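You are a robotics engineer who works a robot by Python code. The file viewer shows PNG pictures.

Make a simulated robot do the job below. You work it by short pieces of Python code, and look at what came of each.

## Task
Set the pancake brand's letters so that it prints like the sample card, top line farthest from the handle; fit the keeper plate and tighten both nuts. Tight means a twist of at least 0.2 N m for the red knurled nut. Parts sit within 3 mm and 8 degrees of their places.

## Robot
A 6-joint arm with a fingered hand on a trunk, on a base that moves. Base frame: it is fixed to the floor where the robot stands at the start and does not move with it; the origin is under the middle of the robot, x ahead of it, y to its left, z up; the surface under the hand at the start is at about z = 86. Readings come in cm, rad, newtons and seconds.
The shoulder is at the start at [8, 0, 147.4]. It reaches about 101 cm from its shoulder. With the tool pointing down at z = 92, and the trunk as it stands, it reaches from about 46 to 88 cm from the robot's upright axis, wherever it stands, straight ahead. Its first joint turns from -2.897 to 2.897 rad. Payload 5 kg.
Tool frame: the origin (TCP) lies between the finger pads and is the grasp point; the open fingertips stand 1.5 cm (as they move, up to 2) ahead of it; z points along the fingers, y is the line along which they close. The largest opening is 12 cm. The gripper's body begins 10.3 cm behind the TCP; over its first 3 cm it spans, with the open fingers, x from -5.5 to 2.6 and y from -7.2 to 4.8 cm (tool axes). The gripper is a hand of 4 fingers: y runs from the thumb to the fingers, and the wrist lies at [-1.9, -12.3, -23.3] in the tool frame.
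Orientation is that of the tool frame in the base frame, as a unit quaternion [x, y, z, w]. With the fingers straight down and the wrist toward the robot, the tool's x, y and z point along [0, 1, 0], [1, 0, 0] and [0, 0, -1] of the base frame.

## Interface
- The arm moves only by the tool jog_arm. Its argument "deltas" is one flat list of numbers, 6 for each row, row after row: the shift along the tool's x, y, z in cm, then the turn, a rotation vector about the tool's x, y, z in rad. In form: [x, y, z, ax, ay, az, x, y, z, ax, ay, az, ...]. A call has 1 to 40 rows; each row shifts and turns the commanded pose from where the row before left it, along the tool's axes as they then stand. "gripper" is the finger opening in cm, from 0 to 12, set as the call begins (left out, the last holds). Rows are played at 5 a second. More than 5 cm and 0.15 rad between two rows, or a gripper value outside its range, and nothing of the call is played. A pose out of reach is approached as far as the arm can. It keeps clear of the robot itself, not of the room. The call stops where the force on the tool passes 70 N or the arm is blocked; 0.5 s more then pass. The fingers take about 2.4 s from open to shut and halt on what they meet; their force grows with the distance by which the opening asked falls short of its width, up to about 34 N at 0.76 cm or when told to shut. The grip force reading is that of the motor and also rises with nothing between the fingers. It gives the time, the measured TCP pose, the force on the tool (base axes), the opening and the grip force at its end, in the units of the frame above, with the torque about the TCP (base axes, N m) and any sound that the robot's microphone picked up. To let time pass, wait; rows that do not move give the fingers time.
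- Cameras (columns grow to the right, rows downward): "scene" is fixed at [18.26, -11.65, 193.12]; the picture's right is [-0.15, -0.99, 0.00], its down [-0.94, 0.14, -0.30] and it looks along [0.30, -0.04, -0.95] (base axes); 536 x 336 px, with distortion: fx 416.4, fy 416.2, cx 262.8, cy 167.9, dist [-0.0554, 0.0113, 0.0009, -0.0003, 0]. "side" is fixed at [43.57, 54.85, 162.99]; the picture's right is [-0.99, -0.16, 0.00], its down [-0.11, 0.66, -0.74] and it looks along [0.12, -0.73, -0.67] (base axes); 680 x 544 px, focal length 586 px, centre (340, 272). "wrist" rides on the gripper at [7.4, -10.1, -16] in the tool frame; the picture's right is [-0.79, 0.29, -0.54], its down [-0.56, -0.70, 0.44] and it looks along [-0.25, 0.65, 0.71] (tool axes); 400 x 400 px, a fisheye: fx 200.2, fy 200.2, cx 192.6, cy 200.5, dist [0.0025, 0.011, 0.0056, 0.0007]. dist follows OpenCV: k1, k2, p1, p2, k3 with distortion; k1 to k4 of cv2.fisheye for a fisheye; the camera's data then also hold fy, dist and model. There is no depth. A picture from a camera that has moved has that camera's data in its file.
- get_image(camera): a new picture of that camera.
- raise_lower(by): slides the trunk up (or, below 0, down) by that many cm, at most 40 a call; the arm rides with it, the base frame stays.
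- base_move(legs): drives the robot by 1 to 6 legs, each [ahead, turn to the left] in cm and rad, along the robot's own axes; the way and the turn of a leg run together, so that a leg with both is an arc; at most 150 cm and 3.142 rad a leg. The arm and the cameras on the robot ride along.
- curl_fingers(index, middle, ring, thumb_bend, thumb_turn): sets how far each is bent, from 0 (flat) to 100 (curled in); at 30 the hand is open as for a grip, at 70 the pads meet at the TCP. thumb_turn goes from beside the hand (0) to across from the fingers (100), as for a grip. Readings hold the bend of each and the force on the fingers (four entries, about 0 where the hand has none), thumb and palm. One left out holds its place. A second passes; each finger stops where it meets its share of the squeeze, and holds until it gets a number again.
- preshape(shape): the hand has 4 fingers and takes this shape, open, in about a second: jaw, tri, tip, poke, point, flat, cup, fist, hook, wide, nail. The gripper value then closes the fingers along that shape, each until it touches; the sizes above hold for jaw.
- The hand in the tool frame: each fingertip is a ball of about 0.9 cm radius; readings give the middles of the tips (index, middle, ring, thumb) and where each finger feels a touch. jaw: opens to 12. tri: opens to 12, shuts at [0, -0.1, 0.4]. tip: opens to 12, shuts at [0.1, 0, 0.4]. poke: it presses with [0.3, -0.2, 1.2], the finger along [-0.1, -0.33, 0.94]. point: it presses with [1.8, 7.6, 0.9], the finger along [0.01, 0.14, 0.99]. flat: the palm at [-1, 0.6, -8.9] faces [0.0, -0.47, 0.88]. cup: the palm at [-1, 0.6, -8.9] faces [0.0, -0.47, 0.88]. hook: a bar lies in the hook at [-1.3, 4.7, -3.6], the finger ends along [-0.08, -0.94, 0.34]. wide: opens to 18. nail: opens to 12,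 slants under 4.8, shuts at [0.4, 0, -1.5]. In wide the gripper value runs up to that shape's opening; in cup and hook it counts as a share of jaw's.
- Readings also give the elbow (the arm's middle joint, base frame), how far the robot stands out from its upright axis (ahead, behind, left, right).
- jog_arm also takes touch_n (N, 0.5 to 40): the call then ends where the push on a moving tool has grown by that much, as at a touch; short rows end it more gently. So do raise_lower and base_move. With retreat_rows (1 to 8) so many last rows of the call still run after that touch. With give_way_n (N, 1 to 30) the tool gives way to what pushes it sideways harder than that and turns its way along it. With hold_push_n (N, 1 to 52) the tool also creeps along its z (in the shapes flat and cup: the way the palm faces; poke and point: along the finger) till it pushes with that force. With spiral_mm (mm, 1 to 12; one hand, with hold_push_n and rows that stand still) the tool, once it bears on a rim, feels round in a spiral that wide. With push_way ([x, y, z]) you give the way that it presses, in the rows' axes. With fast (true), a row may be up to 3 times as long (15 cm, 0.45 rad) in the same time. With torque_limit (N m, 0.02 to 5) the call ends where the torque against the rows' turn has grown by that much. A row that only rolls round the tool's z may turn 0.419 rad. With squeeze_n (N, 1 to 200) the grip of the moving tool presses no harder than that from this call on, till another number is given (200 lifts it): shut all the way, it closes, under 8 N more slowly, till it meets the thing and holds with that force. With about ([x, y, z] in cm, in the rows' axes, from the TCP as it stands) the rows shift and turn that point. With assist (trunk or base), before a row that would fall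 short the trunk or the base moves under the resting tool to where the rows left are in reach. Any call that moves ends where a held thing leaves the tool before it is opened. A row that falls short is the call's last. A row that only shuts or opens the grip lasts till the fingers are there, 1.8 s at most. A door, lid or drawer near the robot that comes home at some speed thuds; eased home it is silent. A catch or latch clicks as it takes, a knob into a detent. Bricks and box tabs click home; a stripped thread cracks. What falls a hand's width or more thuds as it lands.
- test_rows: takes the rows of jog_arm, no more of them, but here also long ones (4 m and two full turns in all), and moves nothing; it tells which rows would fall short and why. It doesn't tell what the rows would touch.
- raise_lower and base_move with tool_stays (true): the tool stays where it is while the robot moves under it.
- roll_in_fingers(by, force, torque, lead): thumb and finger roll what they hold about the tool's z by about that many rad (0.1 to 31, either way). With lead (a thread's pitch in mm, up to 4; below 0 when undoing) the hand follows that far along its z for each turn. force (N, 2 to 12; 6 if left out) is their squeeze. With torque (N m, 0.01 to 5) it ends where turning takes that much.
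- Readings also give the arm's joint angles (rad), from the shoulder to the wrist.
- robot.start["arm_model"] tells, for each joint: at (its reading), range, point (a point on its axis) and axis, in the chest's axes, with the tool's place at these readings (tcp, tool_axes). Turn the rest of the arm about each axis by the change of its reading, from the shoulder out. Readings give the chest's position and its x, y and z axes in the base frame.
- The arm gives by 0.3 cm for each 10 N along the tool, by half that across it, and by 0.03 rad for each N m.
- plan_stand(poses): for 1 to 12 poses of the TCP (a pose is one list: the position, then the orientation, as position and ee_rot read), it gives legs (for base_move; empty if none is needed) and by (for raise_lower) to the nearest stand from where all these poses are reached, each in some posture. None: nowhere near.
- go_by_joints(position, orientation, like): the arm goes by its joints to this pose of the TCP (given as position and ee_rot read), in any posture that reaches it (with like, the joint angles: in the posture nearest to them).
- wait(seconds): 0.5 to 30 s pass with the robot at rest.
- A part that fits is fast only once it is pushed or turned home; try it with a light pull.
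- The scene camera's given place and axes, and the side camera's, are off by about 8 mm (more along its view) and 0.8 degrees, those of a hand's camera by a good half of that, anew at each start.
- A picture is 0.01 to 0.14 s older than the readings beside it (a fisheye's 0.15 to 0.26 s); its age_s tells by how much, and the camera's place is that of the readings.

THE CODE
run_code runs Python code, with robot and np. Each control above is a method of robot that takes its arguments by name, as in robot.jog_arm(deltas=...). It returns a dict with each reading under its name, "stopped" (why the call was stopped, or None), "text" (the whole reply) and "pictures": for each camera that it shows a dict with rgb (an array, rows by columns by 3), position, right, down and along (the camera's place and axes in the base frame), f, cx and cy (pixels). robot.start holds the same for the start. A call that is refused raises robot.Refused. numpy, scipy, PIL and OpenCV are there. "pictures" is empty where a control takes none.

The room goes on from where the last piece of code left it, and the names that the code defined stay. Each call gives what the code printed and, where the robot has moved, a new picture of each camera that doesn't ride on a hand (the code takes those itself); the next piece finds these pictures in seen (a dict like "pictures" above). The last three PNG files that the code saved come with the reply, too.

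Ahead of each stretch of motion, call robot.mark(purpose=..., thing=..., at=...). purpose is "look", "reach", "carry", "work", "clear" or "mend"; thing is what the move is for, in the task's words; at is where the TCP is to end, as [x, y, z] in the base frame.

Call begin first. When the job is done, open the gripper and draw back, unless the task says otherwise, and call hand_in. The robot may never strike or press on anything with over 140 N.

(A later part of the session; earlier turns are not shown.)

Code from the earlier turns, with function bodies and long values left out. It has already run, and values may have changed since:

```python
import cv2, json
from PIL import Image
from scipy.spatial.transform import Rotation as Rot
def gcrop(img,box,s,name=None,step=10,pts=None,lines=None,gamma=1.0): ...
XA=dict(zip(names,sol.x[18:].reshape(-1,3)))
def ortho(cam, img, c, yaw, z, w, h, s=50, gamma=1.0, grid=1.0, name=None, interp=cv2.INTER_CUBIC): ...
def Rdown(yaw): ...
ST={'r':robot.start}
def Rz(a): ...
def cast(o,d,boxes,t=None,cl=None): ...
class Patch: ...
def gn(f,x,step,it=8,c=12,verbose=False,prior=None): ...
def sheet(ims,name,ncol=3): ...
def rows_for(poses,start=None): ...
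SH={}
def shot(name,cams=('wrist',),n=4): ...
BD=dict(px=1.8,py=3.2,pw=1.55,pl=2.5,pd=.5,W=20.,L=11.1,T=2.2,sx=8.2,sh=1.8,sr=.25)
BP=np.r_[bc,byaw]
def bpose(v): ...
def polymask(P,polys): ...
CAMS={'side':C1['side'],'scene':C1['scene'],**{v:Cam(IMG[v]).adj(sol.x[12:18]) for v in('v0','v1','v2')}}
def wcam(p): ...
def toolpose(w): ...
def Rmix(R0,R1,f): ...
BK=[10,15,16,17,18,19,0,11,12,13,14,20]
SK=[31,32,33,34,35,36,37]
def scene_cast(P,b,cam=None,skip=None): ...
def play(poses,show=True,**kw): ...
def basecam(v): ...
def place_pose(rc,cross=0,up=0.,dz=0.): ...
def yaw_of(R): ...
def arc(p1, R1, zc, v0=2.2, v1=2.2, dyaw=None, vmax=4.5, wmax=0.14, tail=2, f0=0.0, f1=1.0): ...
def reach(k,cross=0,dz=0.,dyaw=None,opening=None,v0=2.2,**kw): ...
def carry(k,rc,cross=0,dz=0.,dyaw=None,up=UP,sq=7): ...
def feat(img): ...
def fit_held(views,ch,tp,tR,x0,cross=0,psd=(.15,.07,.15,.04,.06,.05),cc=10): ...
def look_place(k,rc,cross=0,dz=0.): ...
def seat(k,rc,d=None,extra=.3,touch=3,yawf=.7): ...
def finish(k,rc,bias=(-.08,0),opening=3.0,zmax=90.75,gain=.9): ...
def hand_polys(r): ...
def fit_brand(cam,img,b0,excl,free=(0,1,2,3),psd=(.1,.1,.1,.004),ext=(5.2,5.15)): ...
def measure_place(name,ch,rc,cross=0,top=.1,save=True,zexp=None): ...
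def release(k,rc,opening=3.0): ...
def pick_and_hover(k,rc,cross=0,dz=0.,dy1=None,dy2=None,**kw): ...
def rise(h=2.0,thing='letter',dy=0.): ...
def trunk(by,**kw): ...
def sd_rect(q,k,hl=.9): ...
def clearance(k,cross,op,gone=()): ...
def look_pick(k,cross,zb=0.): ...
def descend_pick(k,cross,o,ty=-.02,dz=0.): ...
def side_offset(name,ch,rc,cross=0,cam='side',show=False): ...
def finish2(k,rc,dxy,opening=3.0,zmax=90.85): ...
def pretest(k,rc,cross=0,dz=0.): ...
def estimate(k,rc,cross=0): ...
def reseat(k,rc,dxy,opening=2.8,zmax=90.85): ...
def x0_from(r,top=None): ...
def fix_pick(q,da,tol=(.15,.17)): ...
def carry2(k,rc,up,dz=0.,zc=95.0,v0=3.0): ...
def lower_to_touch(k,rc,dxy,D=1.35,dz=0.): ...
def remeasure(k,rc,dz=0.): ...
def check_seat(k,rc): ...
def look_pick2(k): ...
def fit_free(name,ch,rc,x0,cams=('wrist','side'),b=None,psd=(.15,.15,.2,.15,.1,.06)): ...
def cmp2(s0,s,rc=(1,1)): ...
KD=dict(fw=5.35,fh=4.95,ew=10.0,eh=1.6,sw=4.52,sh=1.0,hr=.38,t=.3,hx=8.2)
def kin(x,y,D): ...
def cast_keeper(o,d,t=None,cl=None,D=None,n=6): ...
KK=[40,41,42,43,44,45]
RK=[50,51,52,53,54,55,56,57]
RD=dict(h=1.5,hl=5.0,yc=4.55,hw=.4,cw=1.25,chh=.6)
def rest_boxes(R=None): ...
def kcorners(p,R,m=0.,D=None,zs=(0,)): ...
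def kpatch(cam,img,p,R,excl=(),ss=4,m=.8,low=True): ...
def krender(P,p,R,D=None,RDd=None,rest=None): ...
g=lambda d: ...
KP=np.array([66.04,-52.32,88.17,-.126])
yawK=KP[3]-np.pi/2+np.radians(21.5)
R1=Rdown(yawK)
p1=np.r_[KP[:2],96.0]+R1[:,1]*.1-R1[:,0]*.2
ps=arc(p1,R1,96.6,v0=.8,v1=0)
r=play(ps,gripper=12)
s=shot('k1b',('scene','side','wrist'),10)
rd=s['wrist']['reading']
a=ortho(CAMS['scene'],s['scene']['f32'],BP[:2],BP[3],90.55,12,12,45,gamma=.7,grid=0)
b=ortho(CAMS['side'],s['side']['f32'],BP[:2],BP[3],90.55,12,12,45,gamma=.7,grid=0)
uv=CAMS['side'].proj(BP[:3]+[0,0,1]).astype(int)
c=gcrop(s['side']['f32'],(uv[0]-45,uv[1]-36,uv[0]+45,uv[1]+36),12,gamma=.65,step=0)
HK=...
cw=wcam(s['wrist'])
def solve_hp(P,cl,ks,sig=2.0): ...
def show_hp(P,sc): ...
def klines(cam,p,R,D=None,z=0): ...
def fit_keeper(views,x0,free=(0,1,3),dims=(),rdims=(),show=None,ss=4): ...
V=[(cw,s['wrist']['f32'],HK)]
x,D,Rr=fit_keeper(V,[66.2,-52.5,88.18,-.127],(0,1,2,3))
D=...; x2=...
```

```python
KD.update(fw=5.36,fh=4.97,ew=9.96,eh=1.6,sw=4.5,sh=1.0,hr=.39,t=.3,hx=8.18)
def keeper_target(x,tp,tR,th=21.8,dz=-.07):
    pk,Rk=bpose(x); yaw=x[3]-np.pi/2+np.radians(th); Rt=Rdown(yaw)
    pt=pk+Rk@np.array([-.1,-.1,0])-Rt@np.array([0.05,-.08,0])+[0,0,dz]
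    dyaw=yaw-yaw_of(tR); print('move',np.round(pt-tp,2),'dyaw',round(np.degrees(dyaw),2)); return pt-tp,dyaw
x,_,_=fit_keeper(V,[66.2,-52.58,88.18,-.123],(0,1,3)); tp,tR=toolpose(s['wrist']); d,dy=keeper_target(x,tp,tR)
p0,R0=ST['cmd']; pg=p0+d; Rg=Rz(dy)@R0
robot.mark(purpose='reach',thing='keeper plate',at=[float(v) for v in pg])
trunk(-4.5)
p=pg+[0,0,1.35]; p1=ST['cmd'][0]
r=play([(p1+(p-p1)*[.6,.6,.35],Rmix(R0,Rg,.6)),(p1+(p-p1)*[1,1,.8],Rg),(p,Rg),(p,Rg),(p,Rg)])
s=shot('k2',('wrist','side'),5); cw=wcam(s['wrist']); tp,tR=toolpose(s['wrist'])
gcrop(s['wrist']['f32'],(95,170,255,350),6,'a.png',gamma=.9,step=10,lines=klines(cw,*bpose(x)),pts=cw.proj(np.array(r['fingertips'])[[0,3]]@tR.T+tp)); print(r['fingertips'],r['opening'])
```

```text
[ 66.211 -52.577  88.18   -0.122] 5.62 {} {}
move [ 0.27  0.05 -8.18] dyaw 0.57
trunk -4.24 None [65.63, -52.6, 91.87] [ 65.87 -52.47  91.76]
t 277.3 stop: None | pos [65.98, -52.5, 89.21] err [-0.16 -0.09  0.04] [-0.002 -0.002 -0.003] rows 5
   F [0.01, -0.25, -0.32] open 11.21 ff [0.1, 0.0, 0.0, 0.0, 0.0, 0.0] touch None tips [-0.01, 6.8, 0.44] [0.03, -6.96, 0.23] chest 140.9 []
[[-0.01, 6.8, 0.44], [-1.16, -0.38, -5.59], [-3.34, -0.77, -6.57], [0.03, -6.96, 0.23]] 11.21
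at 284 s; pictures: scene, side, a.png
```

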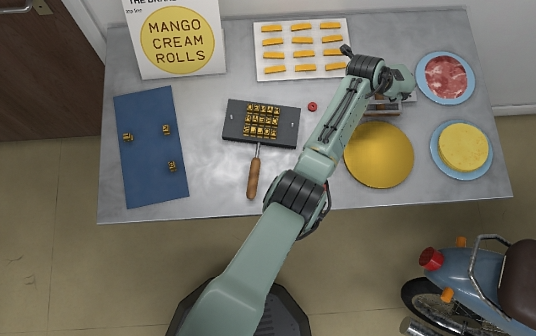

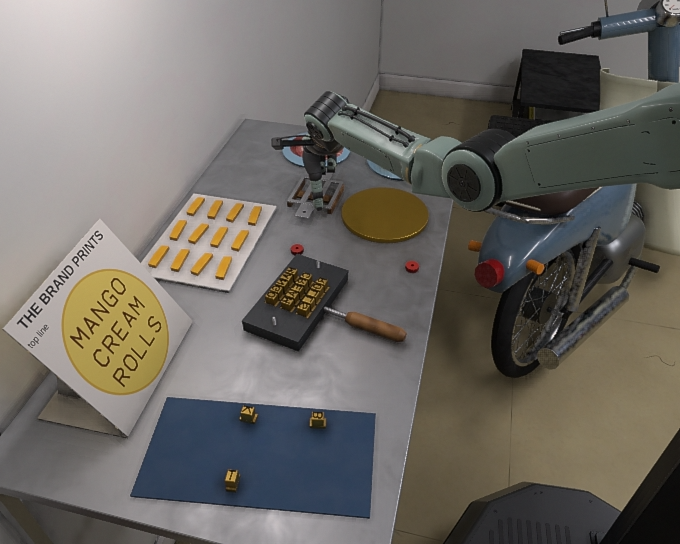

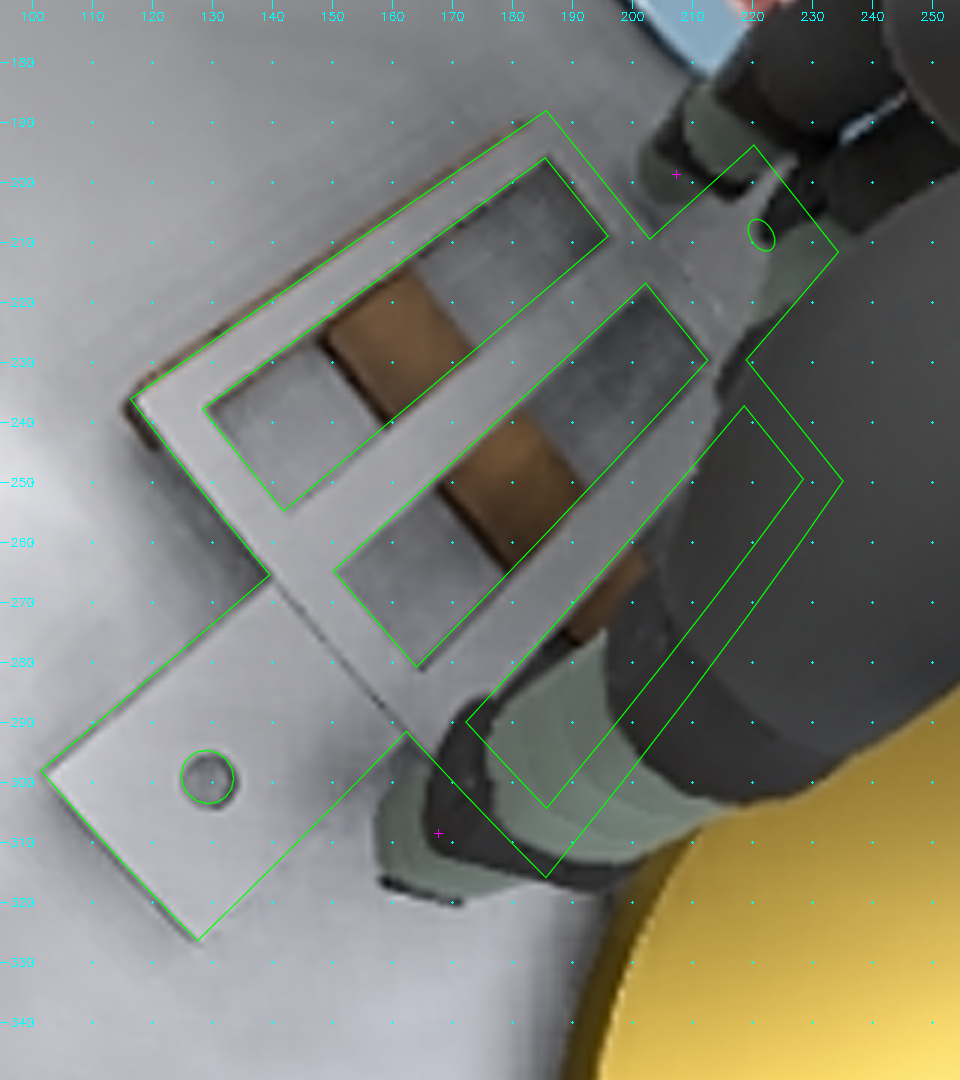

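```python
HK=[np.array([[155,304],[156,321],[172,324],[196,321],[232,303],[262,280],[262,168],[210,176],[199,194],[200,205],[218,205],[219,219],[210,235],[203,255],[193,268],[172,283],[163,294]],float)]
V=[(cw,s['wrist']['f32'],HK)]
xa,_,_=fit_keeper(V,x,(0,1,2,3),show='b.png'); xb,D,_=fit_keeper(V,xa,(0,1,2,3),dims=('fw','fh','ew','eh','sw','sh','hr','t'))
for xx in(xa,xb):
    pk,Rk=bpose(xx); print('tips in plate frame',np.round((np.array(r['fingertips'])[[0,3]]@tR.T+tp-pk)@Rk,2)); keeper_target(xx,tp,tR)
cs=CAMS['side']; uv=cs.proj(KP[:3]).astype(int); T=np.array(r['fingertips'])[[0,3]]@tR.T+tp-xa[:3]+KP[:3]
gcrop(s['side']['f32'],(uv[0]-36,uv[1]-34,uv[0]+36,uv[1]+30),14,'a.png',gamma=.8,step=0,lines=klines(cs,*bpose(KP)),pts=cs.proj(T));
```

```text
[ 66.153 -52.529  88.292  -0.122] 5.02 {} {}
[ 66.15  -52.517  88.295  -0.123] 4.9 {'fw': 5.36, 'fh': 5.03, 'ew': 9.93, 'eh': 1.57, 'sw': 4.5, 'sh': 1.01, 'hr': 0.4, 't': 0.29} {}
tips in plate frame [[ 6.39  2.36  0.68]
 [-6.41 -2.7   0.84]]
move [ 0.04  0.07 -1.17] dyaw 0.08
tips in plate frame [[ 6.4   2.37  0.68]
 [-6.39 -2.7   0.84]]
move [ 0.04  0.08 -1.16] dyaw -0.01
at 284 s; pictures: b.png, a.png
```

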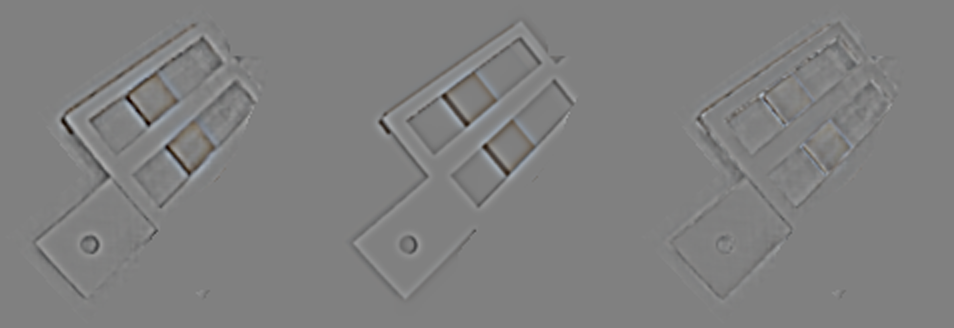

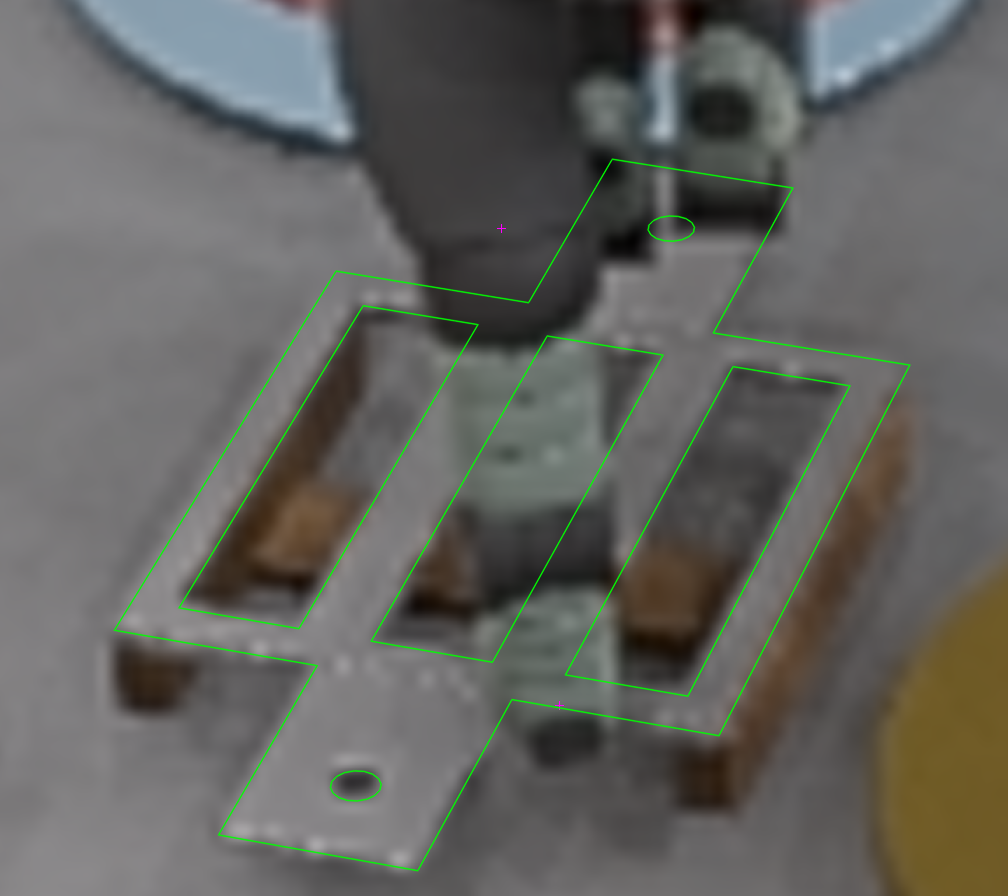

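```python
p0,R0=ST['cmd']; pg=p0+np.array([.06,.09,-1.22])
robot.mark(purpose='reach',thing='keeper plate',at=[float(v) for v in pg])
r=play([(p0+(pg-p0)*np.array([f,f,z]),R0) for f,z in((.8,.2),(1,.5),(1,.8),(1,1))],touch_n=2.5)
if r['stopped'] is None:
    r=play([ST['cmd']]*3,gripper=0,squeeze_n=12)
print(r['text'])
s=shot('k3',('wrist',),4); cw=wcam(s['wrist']); tp,tR=toolpose(s['wrist'])
gcrop(s['wrist']['f32'],(95,170,255,350),6,'a.png',gamma=.9,step=10,pts=cw.proj(np.array(r['fingertips'])[[0,3]]@tR.T+tp));
```

```text
t 285.6 stop: None | pos [66.02, -52.49, 88.06] err [-0.18 -0.17  0.11] [-0.002 -0.002 -0.003] rows 4
   F [0.2, -0.8, 0.7] open 11.32 ff [1.0, 0.0, 0.0, 0.0, 0.2, 0.1] touch [[0.38, 5.89, 0.02], None, None, None] tips [0.01, 6.79, 0.29] [0.03, -6.96, 0.23] chest 140.9 []
t 287.1 stop: None | pos [66.1, -52.55, 88.08] err [-0.1  -0.23  0.13] [-0.002 -0.002 -0.003] rows 3
   F [-0.55, 0.28, 1.48] open 10.87 ff [12.4, 0.1, 0.0, 0.0, 14.1, 0.0] touch [[0.14, 5.95, 0.16], None, None, [-0.01, -5.91, 0.01]] tips [0.05, 6.64, 0.4] [-0.01, -6.59, 0.26] chest 140.9 []
time_s: 287.1
position: [66.1, -52.55, 88.08]
ee_rot: [0.992, 0.128, 0.001, 0.001]
ft_force: [-1.2, 1.3, 2.4]
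mean force: [-0.55, 0.28, 1.48]
moment: [-0.03, 0.01, -0.02]
opening: 10.87
grasp_force: 12.0
shape: tip
bend: [31.0, 97.0, 99.0, 36.0, 97.0]
finger forces: [12.4, 0.1, 0.0, 0.0, 14.1, 0.0]
fingertips: [[0.05, 6.64, 0.4], [-1.14, -0.38, -6.28], [-3.27, -0.83, -7.18], [-0.01, -6.59, 0.26]]
touch: [[0.14, 5.95, 0.16], -, -, [-0.01, -5.91, 0.01]]
joint angles: [0.66, 0.857, 0.0, 0.653, -0.447, -1.016, 0.798]
elbow: [34.46, -20.27, 117.37]
joints allow a turn about the tool's z of: [0.175, -1.047]
trunk travel left (down, up): [-68.6, 15.4]
robot x, y, heading: [0.27, 0.62, 0.001]
stands out: [71.8, 29.6, 33.8, 60.2]
chest position: [-0.02, -0.05, 140.9]
chest axes: [[1.0, 0.0, 0.0002], [0.0, 1.0, -0.0001], [-0.0002, 0.0001, 1.0]]
at 287 s; pictures: scene, side, a.png
```

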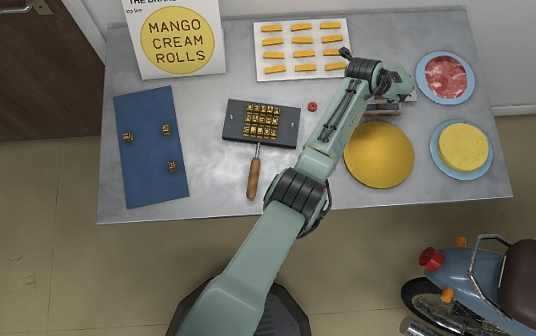

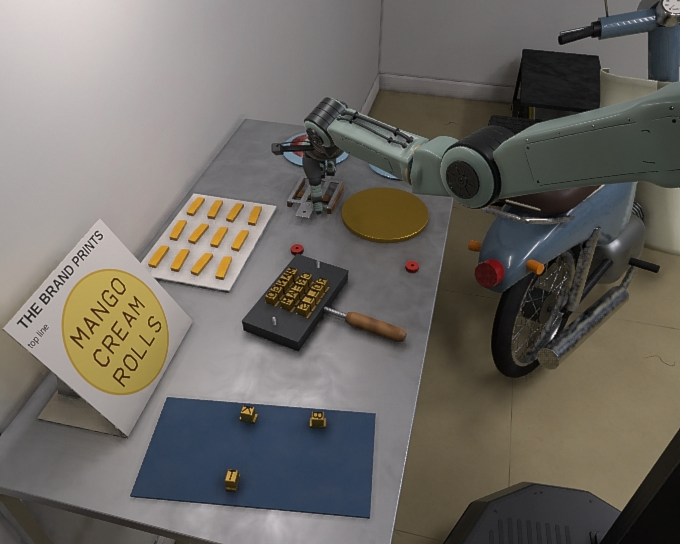

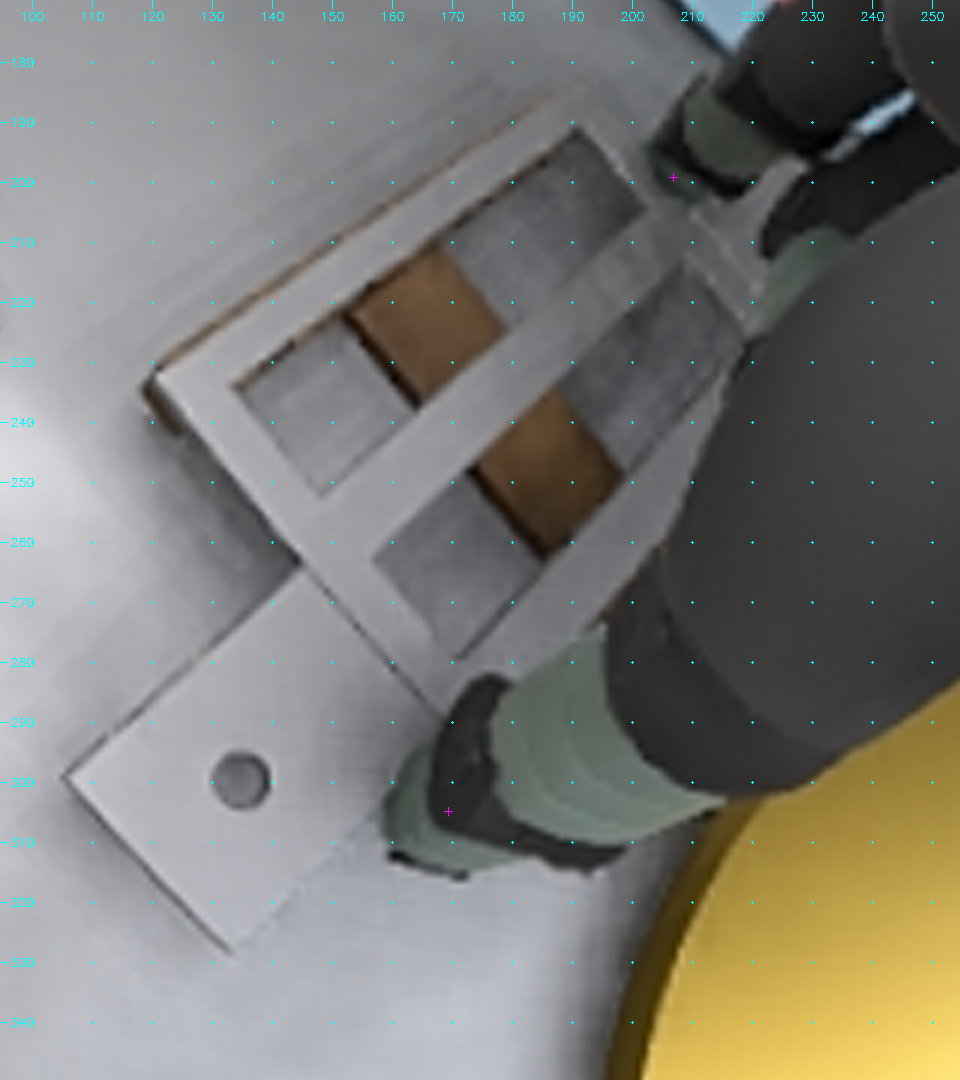

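```python
p0,R0=ST['cmd']; robot.mark(purpose='carry',thing='keeper plate',at=[float(v) for v in p0+[0,0,.6]])
r=play([(p0+[0,0,z],R0) for z in(.15,.35,.6,.6,.6)])
s=shot('k4',('wrist','side'),4)
Image.fromarray(np.hstack([gcrop(q['wrist']['f32'],(100,175,240,335),4.5,gamma=.9,step=10) for q in(SH['k3'],s)])).save('a.png'); print(r['moment'])
```

```text
t 288.3 stop: None | pos [65.96, -52.65, 88.4] err [-0.24 -0.33 -0.15] [ 0.    -0.002 -0.003] rows 5
   F [-0.09, -0.04, -1.71] open 10.92 ff [12.8, 0.0, 0.0, 0.1, 12.8, 0.1] touch [[0.11, 6.09, 0.27], None, None, [-0.06, -5.88, 0.1]] tips [0.11, 6.63, 0.41] [-0.02, -6.54, 0.36] chest 140.9 []
[-0.03, 0.0, 0.03]
at 288 s; pictures: scene, side, a.png
```

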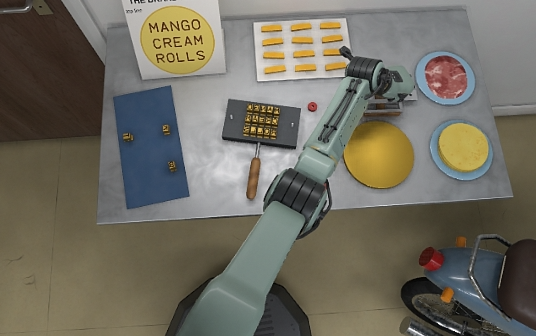

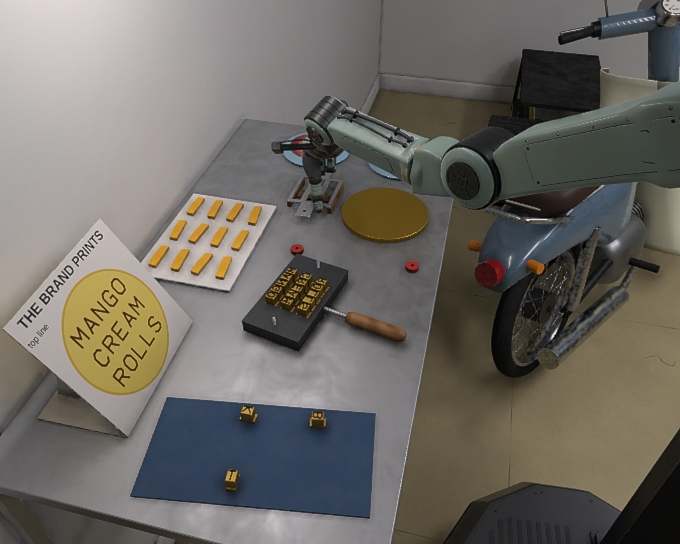

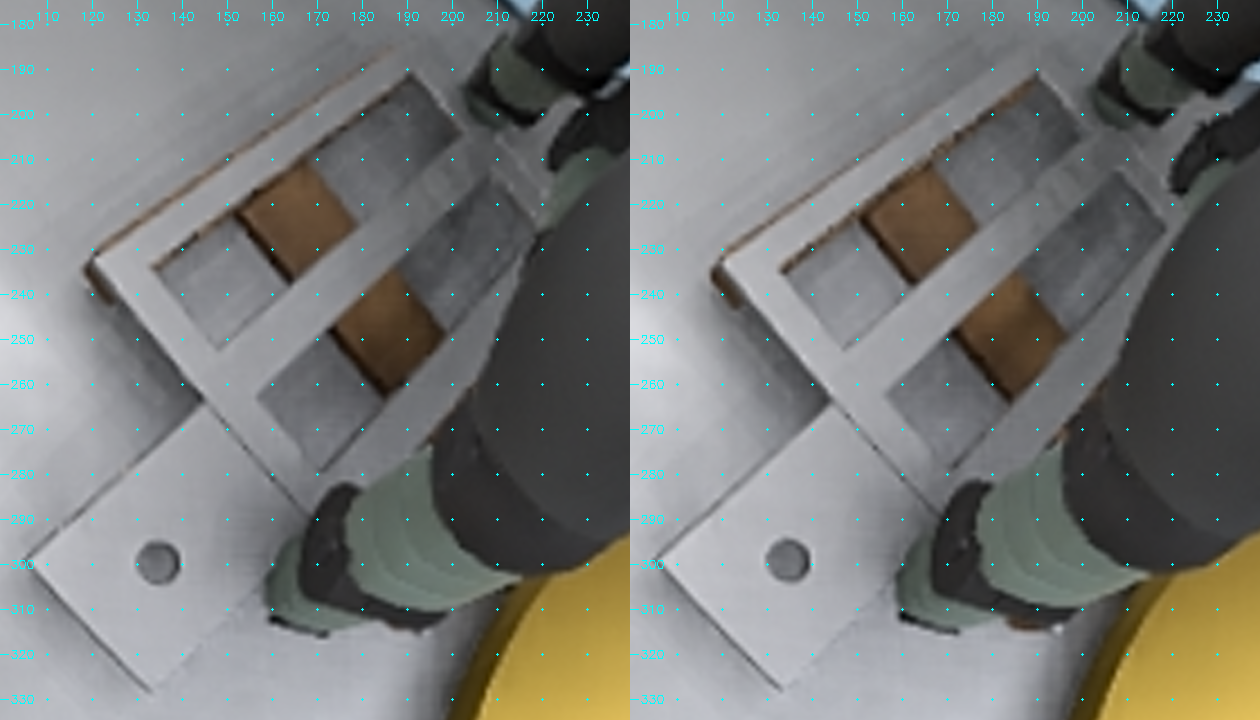

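```python
HK=[np.array([[155,302],[156,319],[172,320],[196,319],[232,303],[262,280],[262,168],[210,174],[199,192],[201,206],[218,205],[219,219],[219,226],[210,241],[203,258],[193,270],[172,279],[163,292]],float)]
# in-hand pose: x=(position in tool frame, small turn) ; nominal plate axes in the tool frame
th=np.radians(21.8); RKT=np.array([[-np.sin(th),np.cos(th),0],[np.cos(th),np.sin(th),0],[0,0,-1.]])
def kheld(x,tp,tR): return tp+tR@x[:3],tR@RKT@Rot.from_rotvec(x[3:6]).as_matrix()
def fit_kheld(name,x0,rest=None,brand=None,show=None,psd=(.2,.2,.2,.06,.04,.03),dims=()):
    s=SH[name]; cw=wcam(s['wrist']); tp,tR=toolpose(s['wrist']); x0=np.array(x0,float)
    P=kpatch(cw,s['wrist']['f32'],*kheld(x0,tp,tR),HK,4,.6,False)
    if brand is not None: bg=scene_cast(P,brand); ks=BK+SK+KK
    else:
        o,d=P.rays(*rest); bg=cast(o,d,rest_boxes()); ks=[0]+KK+RK
        tt=(-1.5-o[2])/d[:,2]; X=o[0]+tt*d[:,0]; Y=o[1]+tt*d[:,1]; bg[1][(bg[1]==0)&(np.abs(X)<5)&(np.abs(Y)<4.6)]=1; ks+=[1]
    def f(x):
        D=dict(KD); D.update(zip(dims,x[6:])); o,d=P.rays(*kheld(x,tp,tR)); return solve_hp(P,cast_keeper(o,d,bg[0].copy(),bg[1].copy(),D)[1],ks)
    x1=np.r_[x0[:6],[KD[k] for k in dims]]
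    x,e,sd=gn(f,x1,[.04]*3+[.01,.007,.005]+[.04]*len(dims),it=12,c=10,prior=(x1,np.r_[psd,[.2]*len(dims)]))
    print(name,'in hand',np.round(x[:3],3),'deg',np.round(np.degrees(x[3:6]),2),round(e,2),np.round(x[6:],2))
    if show: Image.fromarray(show_hp(P,3)).save(show)
    return x
s=SH['k3']; cw=wcam(s['wrist']); tp,tR=toolpose(s['wrist']); x3,_,_=fit_keeper([(cw,s['wrist']['f32'],HK)],xa,(0,1,2,3)); pk,Rk=bpose(x3)
xh=np.r_[tR.T@(pk-tp),Rot.from_matrix(RKT.T@tR.T@Rk).as_rotvec()]; print(np.round(xh,3))
rest=(pk-[0,0,.3],Rk); h3=fit_kheld('k3',xh,rest); 
tp4,tR4=toolpose(SH['k4']['wrist']); rest4=(rest[0]+(tp4-tp)-[0,0,.45],Rk)
h4=fit_kheld('k4',h3,rest4,show='a.png'); shot('k5',('wrist',),4); h5=fit_kheld('k5',h4,rest4)
```

```text
[ 66.125 -52.479  88.139  -0.114] 5.43 {} {}
[ 0.119  0.077 -0.001 -0.004  0.002  0.01 ]
k3 in hand [ 0.117  0.08  -0.013] deg [-0.06 -0.    0.6 ] 5.6 []
k4 in hand [0.147 0.15  0.111] deg [-1.16 -0.05  0.93] 5.92 []
k5 in hand [0.147 0.15  0.111] deg [-1.16 -0.05  0.93] 5.96 []
at 288 s; pictures: a.png
```

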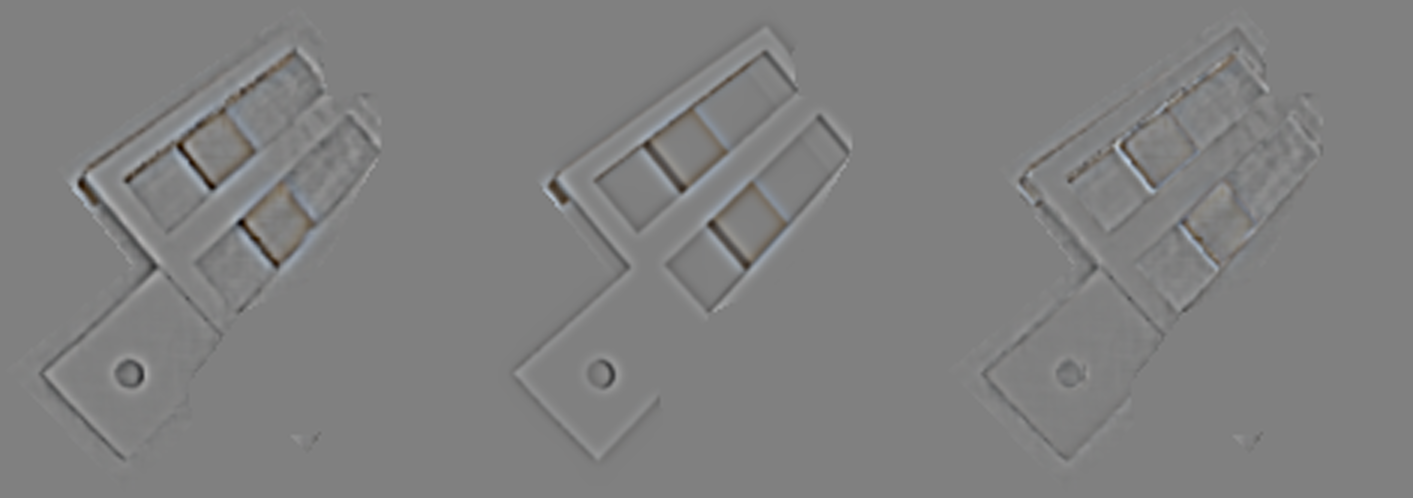

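```python
pb,Rb=bpose(BP); Rin=RKT@Rot.from_rotvec([0,0,h4[5]]).as_matrix(); R1=Rb@Rin.T
p1=pb+[0,0,3.0]-R1@h4[:3]+[.08,.05,-.1]
ps=arc(p1,R1,93.6,v0=1.8,v1=.5,vmax=3.0,tail=3)
print(np.round([p for p,_ in ps],1).tolist(),np.degrees(yaw_of(R1))); print(robot.test_rows(deltas=rows_for(ps))['text'][:100])
robot.mark(purpose='carry',thing='keeper plate',at=[float(v) for v in p1])
r=play(ps)
s=shot('k6',('wrist','side','scene'),6); cw=wcam(s['wrist']); tp,tR=toolpose(s['wrist'])
gcrop(s['wrist']['f32'],(90,170,250,345),6,'a.png',gamma=.8,step=10)
uv=cs.proj(BP[:3]+[0,0,2]).astype(int); gcrop(s['side']['f32'],(uv[0]-55,uv[1]-50,uv[0]+55,uv[1]+45),10,'b.png',gamma=.7,step=0);
```

```text
[[66.2, -52.3, 89.3], [66.2, -52.3, 90.8], [66.1, -51.0, 92.3], [65.8, -48.5, 93.6], [65.6, -45.6, 93.6], [65.3, -42.6, 93.6], [65.0, -39.7, 93.6], [64.7, -36.8, 93.6], [64.4, -33.8, 93.6], [64.2, -30.9, 93.6], [63.9, -27.9, 93.6], [63.6, -25.0, 93.6], [63.3, -22.1, 93.6], [63.0, -19.2, 93.0], [63.0, -18.4, 92.2], [63.0, -18.4, 91.8], [63.0, -18.4, 91.8], [63.0, -18.4, 91.8], [63.0, -18.4, 91.8]] -85.71238725046788
every row is in reach
fingertips at the last pose, as now bent (base frame): [[63.4, -25.0, 91.4], [
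t 292.2 stop: None | pos [62.7, -18.33, 91.65] err [-0.27  0.04 -0.15] [0.004 0.    0.001] rows 19
   F [-0.03, 0.2, -2.25] open 11.06 ff [14.3, 0.1, 0.1, 0.0, 14.3, 0.1] touch [[0.1, 5.99, 0.38], None, None, [0.06, -5.89, 0.28]] tips [0.11, 6.63, 0.41] [-0.02, -6.54, 0.36] chest 140.9 []
at 292 s; pictures: scene, side, a.png, b.png
```

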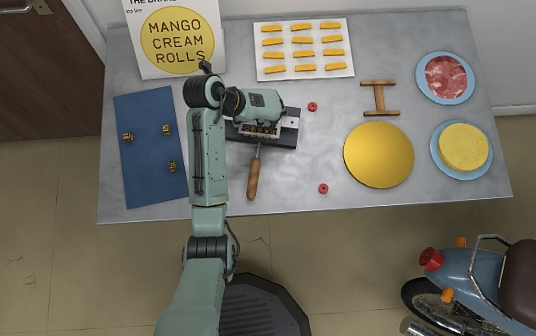

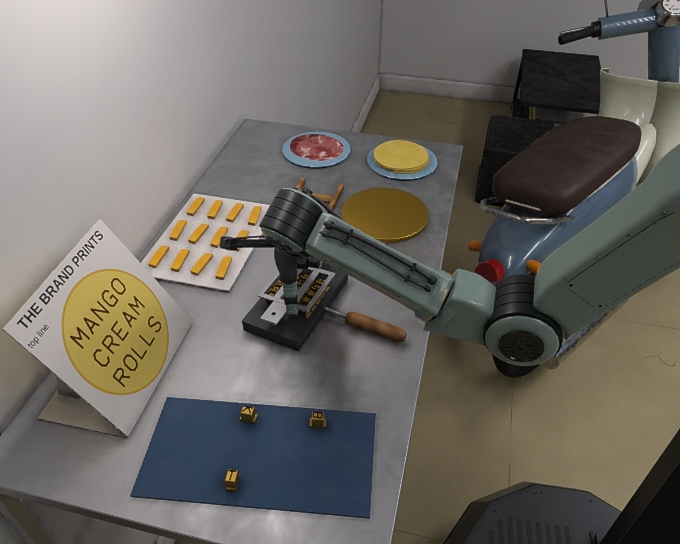

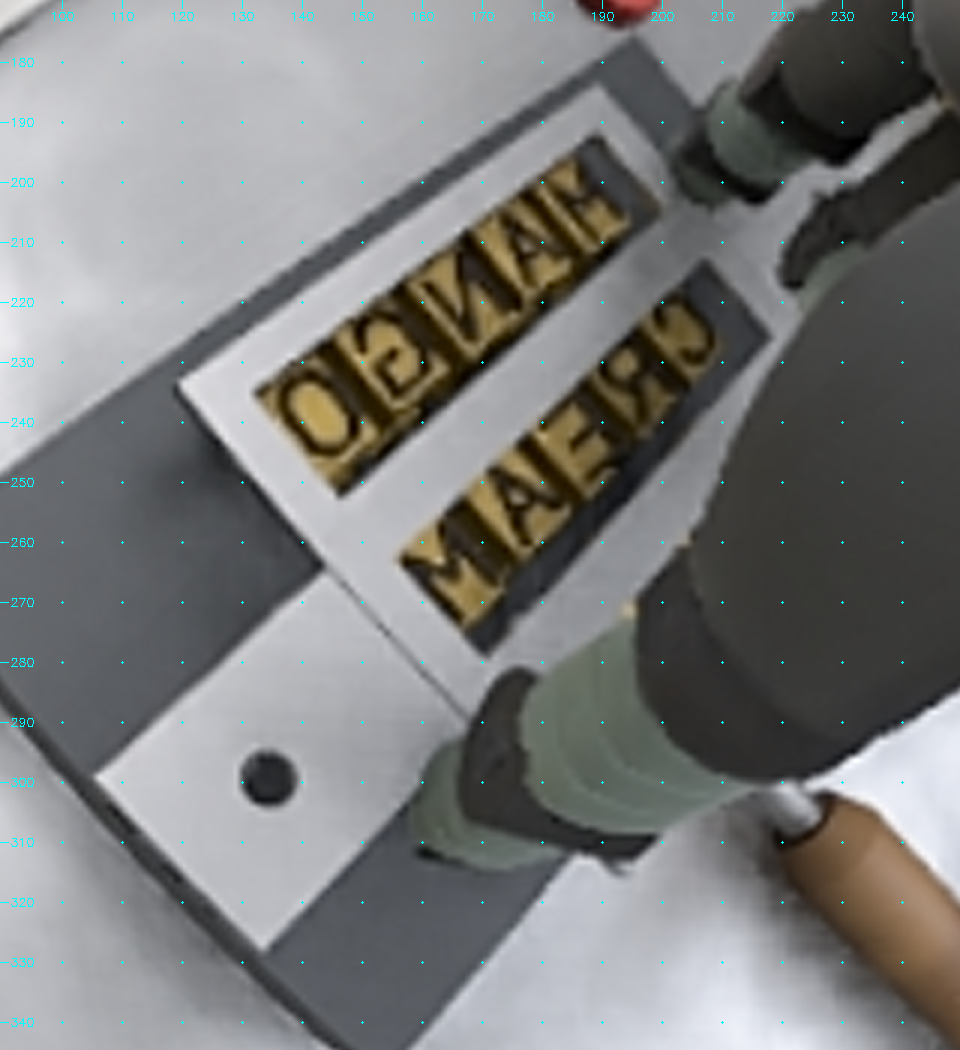

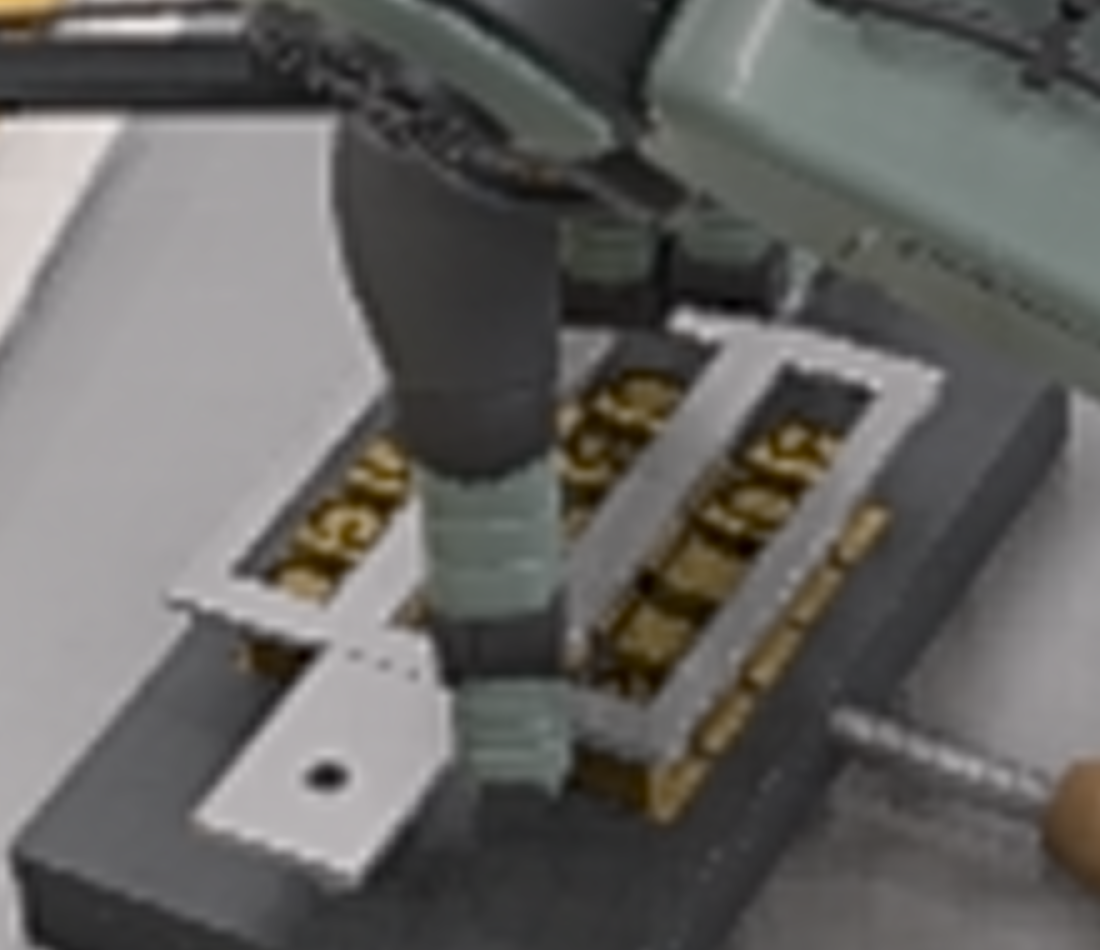

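```python
print(BD)
def tall_excl(cam,tp,tR,tips,pad=0):
    out=[]; tips=np.array(tips)
    for a,b,ra,rb in((tips[3],[0,-5.2,-4.5],1.15,1.5),([0,-5.2,-4.5],[-.3,-4.5,-11],1.7,2.8),(tips[0],[.5,5,-5],1.0,1.3),([.5,5,-5],[.8,3,-11],1.4,1.8),([-1.2,1,-5.5],[-3.4,1,-6.3],2.2,2.2),([-1.2,3.5,-6.5],[-3.6,3.5,-7],2,2),([-1.5,3,-11],[-1.9,-8,-17],4.6,4.6),([-1.9,-8,-17],[-1.9,-12.3,-23],4.5,5.5)):
        pts=[]
        for c,rr in((a,ra),(b,rb)):
            X=tp+tR@np.array(c,float); u=X-cam.pos; u/=np.linalg.norm(u); e1=np.cross(u,[0,0,1.]); e1/=np.linalg.norm(e1); e2=np.cross(u,e1); t=np.linspace(0,2*np.pi,16)
            pts.append(cam.proj(X+(rr+pad)*(np.cos(t)[:,None]*e1+np.sin(t)[:,None]*e2)))
        out.append(cv2.convexHull(np.concatenate(pts).astype(np.float32))[:,0])
    return out
def kb_patch(cam,img,b,ex,ss=4):
    pb,Rb=bpose(b); q=np.array([[x,y,z] for x in(-10.6,10.6) for y in(-6,6) for z in(-.3,3)])@Rb.T+pb
    poly=cv2.convexHull(cam.proj(q).astype(np.float32))[:,0]; P=Patch(cam,img,np.r_[poly.min(0)-1,poly.max(0)+2],ss,.55); P.mask=polymask(P,[poly])
    for e in ex: P.mask&=~polymask(P,[np.array(e)])
    return P
def krel(x,b):
    pb,Rb=bpose(b); return pb+Rb@x[:3],Rb@Rot.from_rotvec(x[3:6]).as_matrix()
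def fit_kb(name,x0,cams=('wrist','side','scene'),b0=None,exs={},show=None,bfree=True,psd=(.3,.3,.3,.06,.04,.03)):
    s=SH[name]; cw=wcam(s['wrist']); tp,tR=toolpose(s['wrist']); b0=BP.copy() if b0 is None else np.array(b0); Ps={}
    for c in cams:
        if c=='wrist': Ps[c]=kb_patch(cw,s[c]['f32'],b0,HK,3)
        else: Ps[c]=kb_patch(CAMS[c],s[c]['f32'],BP,tall_excl(CAMS[c],tp,tR,s['r']['fingertips'])+exs.get(c,[]),4); Ps[c].bg=scene_cast(Ps[c],BP)
    cache={}
    def f(y):
        out=[]
        for c,P in Ps.items():
            if c=='wrist':
                b=y[6:] if bfree else b0; k=tuple(np.round(b,5))
                if k not in cache:
                    if len(cache)>30: cache.clear()
                    cache[k]=scene_cast(P,b)
                bg=cache[k]
            else: b=BP; bg=P.bg
            o,d=P.rays(*krel(y,b)); out.append(solve_hp(P,cast_keeper(o,d,bg[0].copy(),bg[1].copy(),None,3)[1],BK+SK+KK))
        return np.concatenate(out)
    nb=4 if ('wrist' in cams and bfree) else 0; y0=np.r_[x0[:6],b0[:nb]]
    y,e,sd=gn(f,y0,np.r_[[.04]*3,.01,.007,.005,[.04,.04,.04,.005][:nb]],it=8,c=12,prior=(y0,np.r_[psd,[.2,.2,.2,.01][:nb]]))
    pk,Rk=y[:3],Rot.from_rotvec(y[3:6]).as_matrix(); hL=pk+Rk@[-KD['hx'],0,0]; hR=pk+Rk@[KD['hx'],0,0]
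    print(cams,'plate',np.round(y[:3],3),'deg',np.round(np.degrees(y[3:6]),2),'holes',np.round(hL+[KD['hx'],0,0],2),np.round(hR-[KD['hx'],0,0],2),round(e,2),'brand d',np.round(y[6:]-BP[:nb],3))
    if show: sheet([show_hp(P,max(1,int(480/P.w))) for P in Ps.values()],show,1)
    return y
s=SH['k6']; tp,tR=toolpose(s['wrist']); pk,Rk=kheld(h4,tp,tR); pb,Rb=bpose(BP); x0=np.r_[Rb.T@(pk-pb),Rot.from_matrix(Rb.T@Rk).as_rotvec()]; print(np.round(x0,3))
HK.append(np.array([[214,298],[262,280],[262,400],[225,400]],float))
import time; t0=time.time()
EXS={'side':[np.array([[300,262],[345,292],[360,250],[300,230]],float)],'scene':[np.array([[215,85],[288,85],[288,116],[275,126],[238,126],[230,150],[215,150]],float)]}
yw=fit_kb('k6',x0,('wrist',),show='a.png'); print(time.time()-t0)
ys=fit_kb('k6',yw,('side','scene'),exs=EXS,show='b.png'); print(time.time()-t0)
pk,Rk=krel(yw,yw[6:]); h6=np.r_[tR.T@(pk-tp),Rot.from_matrix(RKT.T@tR.T@Rk).as_rotvec()]; print('in hand',np.round(h6,3))
```

```text
{'px': 1.8, 'py': 3.2, 'pw': 1.5, 'pl': 2.5, 'pd': 0.62, 'W': 20.0, 'L': 11.1, 'T': 2.2, 'sx': 8.2, 'sh': 1.8, 'sr': 0.25}
[-8.000e-03 -1.350e-01  2.924e+00 -1.900e-02  3.000e-03  1.000e-03]
('wrist',) plate [-0.033 -0.157  2.625] deg [-1.52  0.55  0.35] holes [-0.03 -0.21  2.7 ] [-0.03 -0.11  2.55] 13.09 brand d [ 0.074  0.025  0.336 -0.003]
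54.7335741519928
('side', 'scene') plate [-0.174 -0.08   2.793] deg [-1.61  0.65  0.24] holes [-0.17 -0.11  2.89] [-0.17 -0.05  2.7 ] 10.71 brand d []
63.717610359191895
in hand [ 0.211  0.101  0.075 -0.028  0.006  0.018]
at 292 s; pictures: a.png, b.png
```

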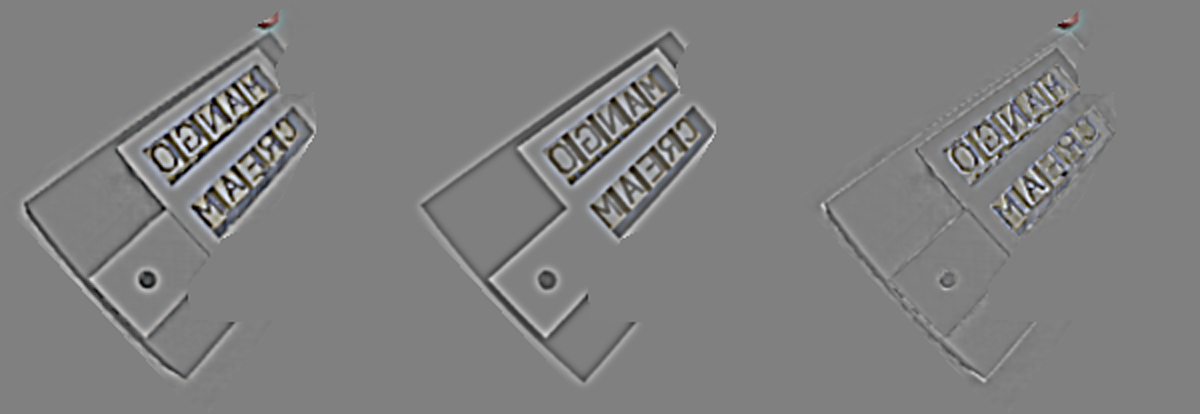

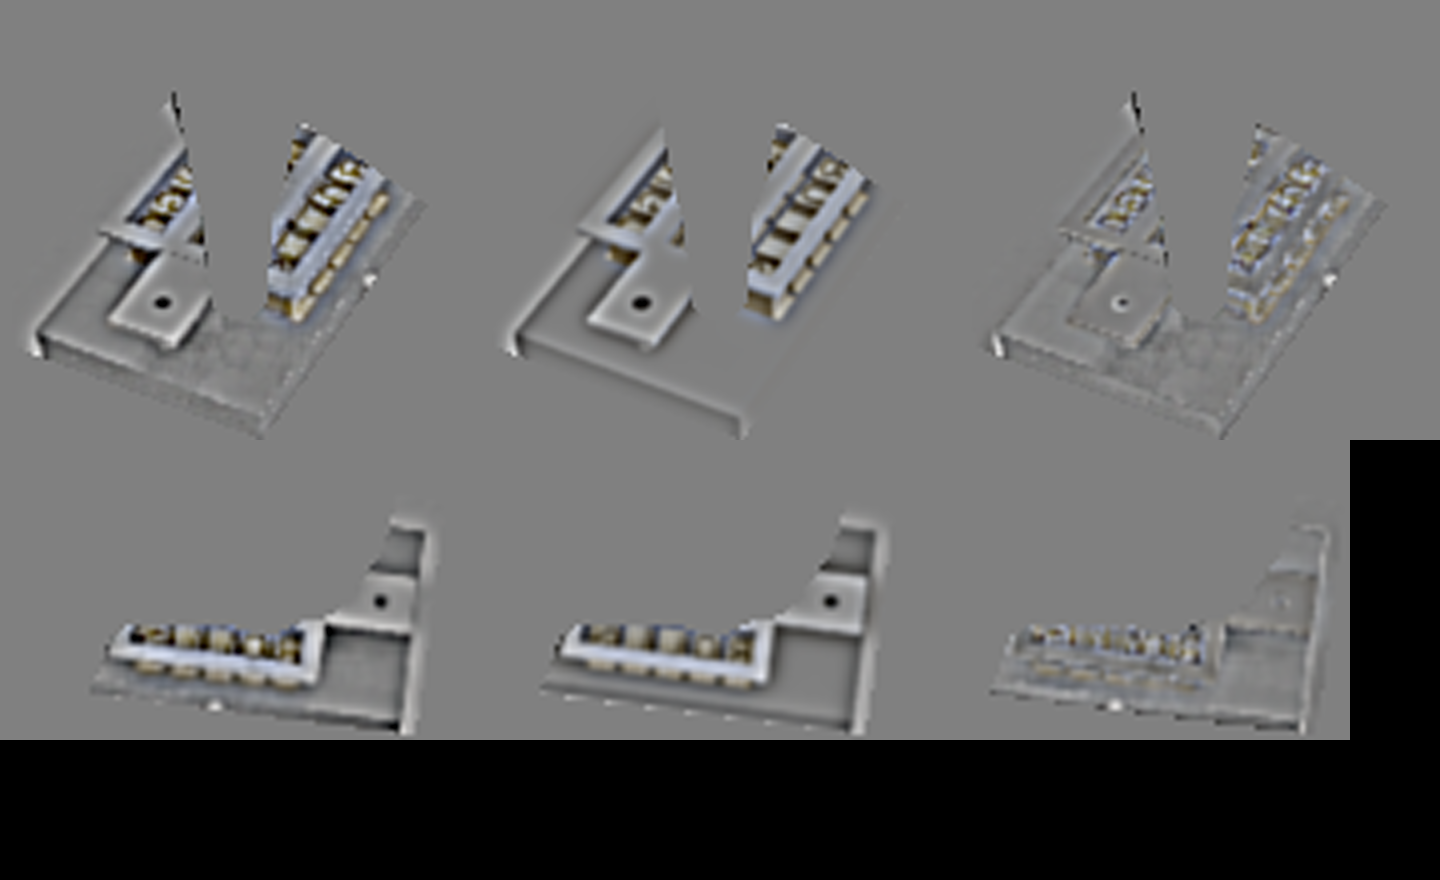

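```python
def kcorrect(off,deg,dz):
    p0,R0=ST['cmd']; pb,Rb=bpose(BP); dR=Rot.from_rotvec(-Rb@np.radians(deg)).as_matrix(); c=p0+R0@h6[:3]
    return c+dR@(p0-c)-Rb@np.r_[off,0]+[0,0,dz],dR@R0
p0,R0=ST['cmd']; p,R=kcorrect([-.11,-.12],[-1.55,.6,.3],-.5)
robot.mark(purpose='carry',thing='keeper plate',at=[float(v) for v in p])
r=play([(p+[0,0,.3],R),(p,R),(p,R),(p,R)])
s=shot('k7',('wrist','side','scene'),6); cw=wcam(s['wrist']); tp,tR=toolpose(s['wrist'])
def kviews(s):
    a=gcrop(s['wrist']['f32'],(95,175,235,335),6,'a.png',gamma=.8,step=0)
    uv=cs.proj(XA['sL']).astype(int); b=gcrop(s['side']['f32'],(uv[0]-16,uv[1]-16,uv[0]+16,uv[1]+16),15,gamma=.7,step=0)
    uv=CAMS['scene'].proj(XA['sR']).astype(int); c=gcrop(s['scene']['f32'],(uv[0]-12,uv[1]-12,uv[0]+12,uv[1]+12),20,gamma=.7,step=0)
    Image.fromarray(np.hstack([a,np.vstack([b,c])])).save('a.png')
kviews(s)
y0=np.r_[0,0,2.22,0,0,0]; b0=yw[6:]+(tp-toolpose(SH['k6']['wrist'])[0]-(p-p0))*np.ones(3)@np.eye(3,4)
yw=fit_kb('k7',y0,('wrist',),b0=b0); ys=fit_kb('k7',y0,('side','scene'),exs=EXS)
```

```text
t 293.1 stop: None | pos [62.99, -18.51, 91.28] err [-0.06 -0.   -0.01] [ 0.005  0.    -0.002] rows 4
   F [0.09, -0.04, -2.41] open 11.05 ff [14.3, 0.1, 0.0, 0.1, 14.2, 0.0] touch [[0.1, 5.95, 0.43], None, None, [-0.02, -5.88, 0.21]] tips [0.11, 6.63, 0.41] [-0.02, -6.54, 0.36] chest 140.81 []
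('wrist',) plate [-0.037 -0.042  2.311] deg [-0.52 -0.11 -0.21] holes [-0.04 -0.01  2.3 ] [-0.04 -0.07  2.33] 10.35 brand d [ 0.025 -0.136  0.036  0.001]
('side', 'scene') plate [-1.000e-03  2.200e-02  2.366e+00] deg [-0.76  0.11 -0.21] holes [-0.    0.05  2.38] [-0.   -0.01  2.35] 11.07 brand d []
at 293 s; pictures: scene, side, a.png
```

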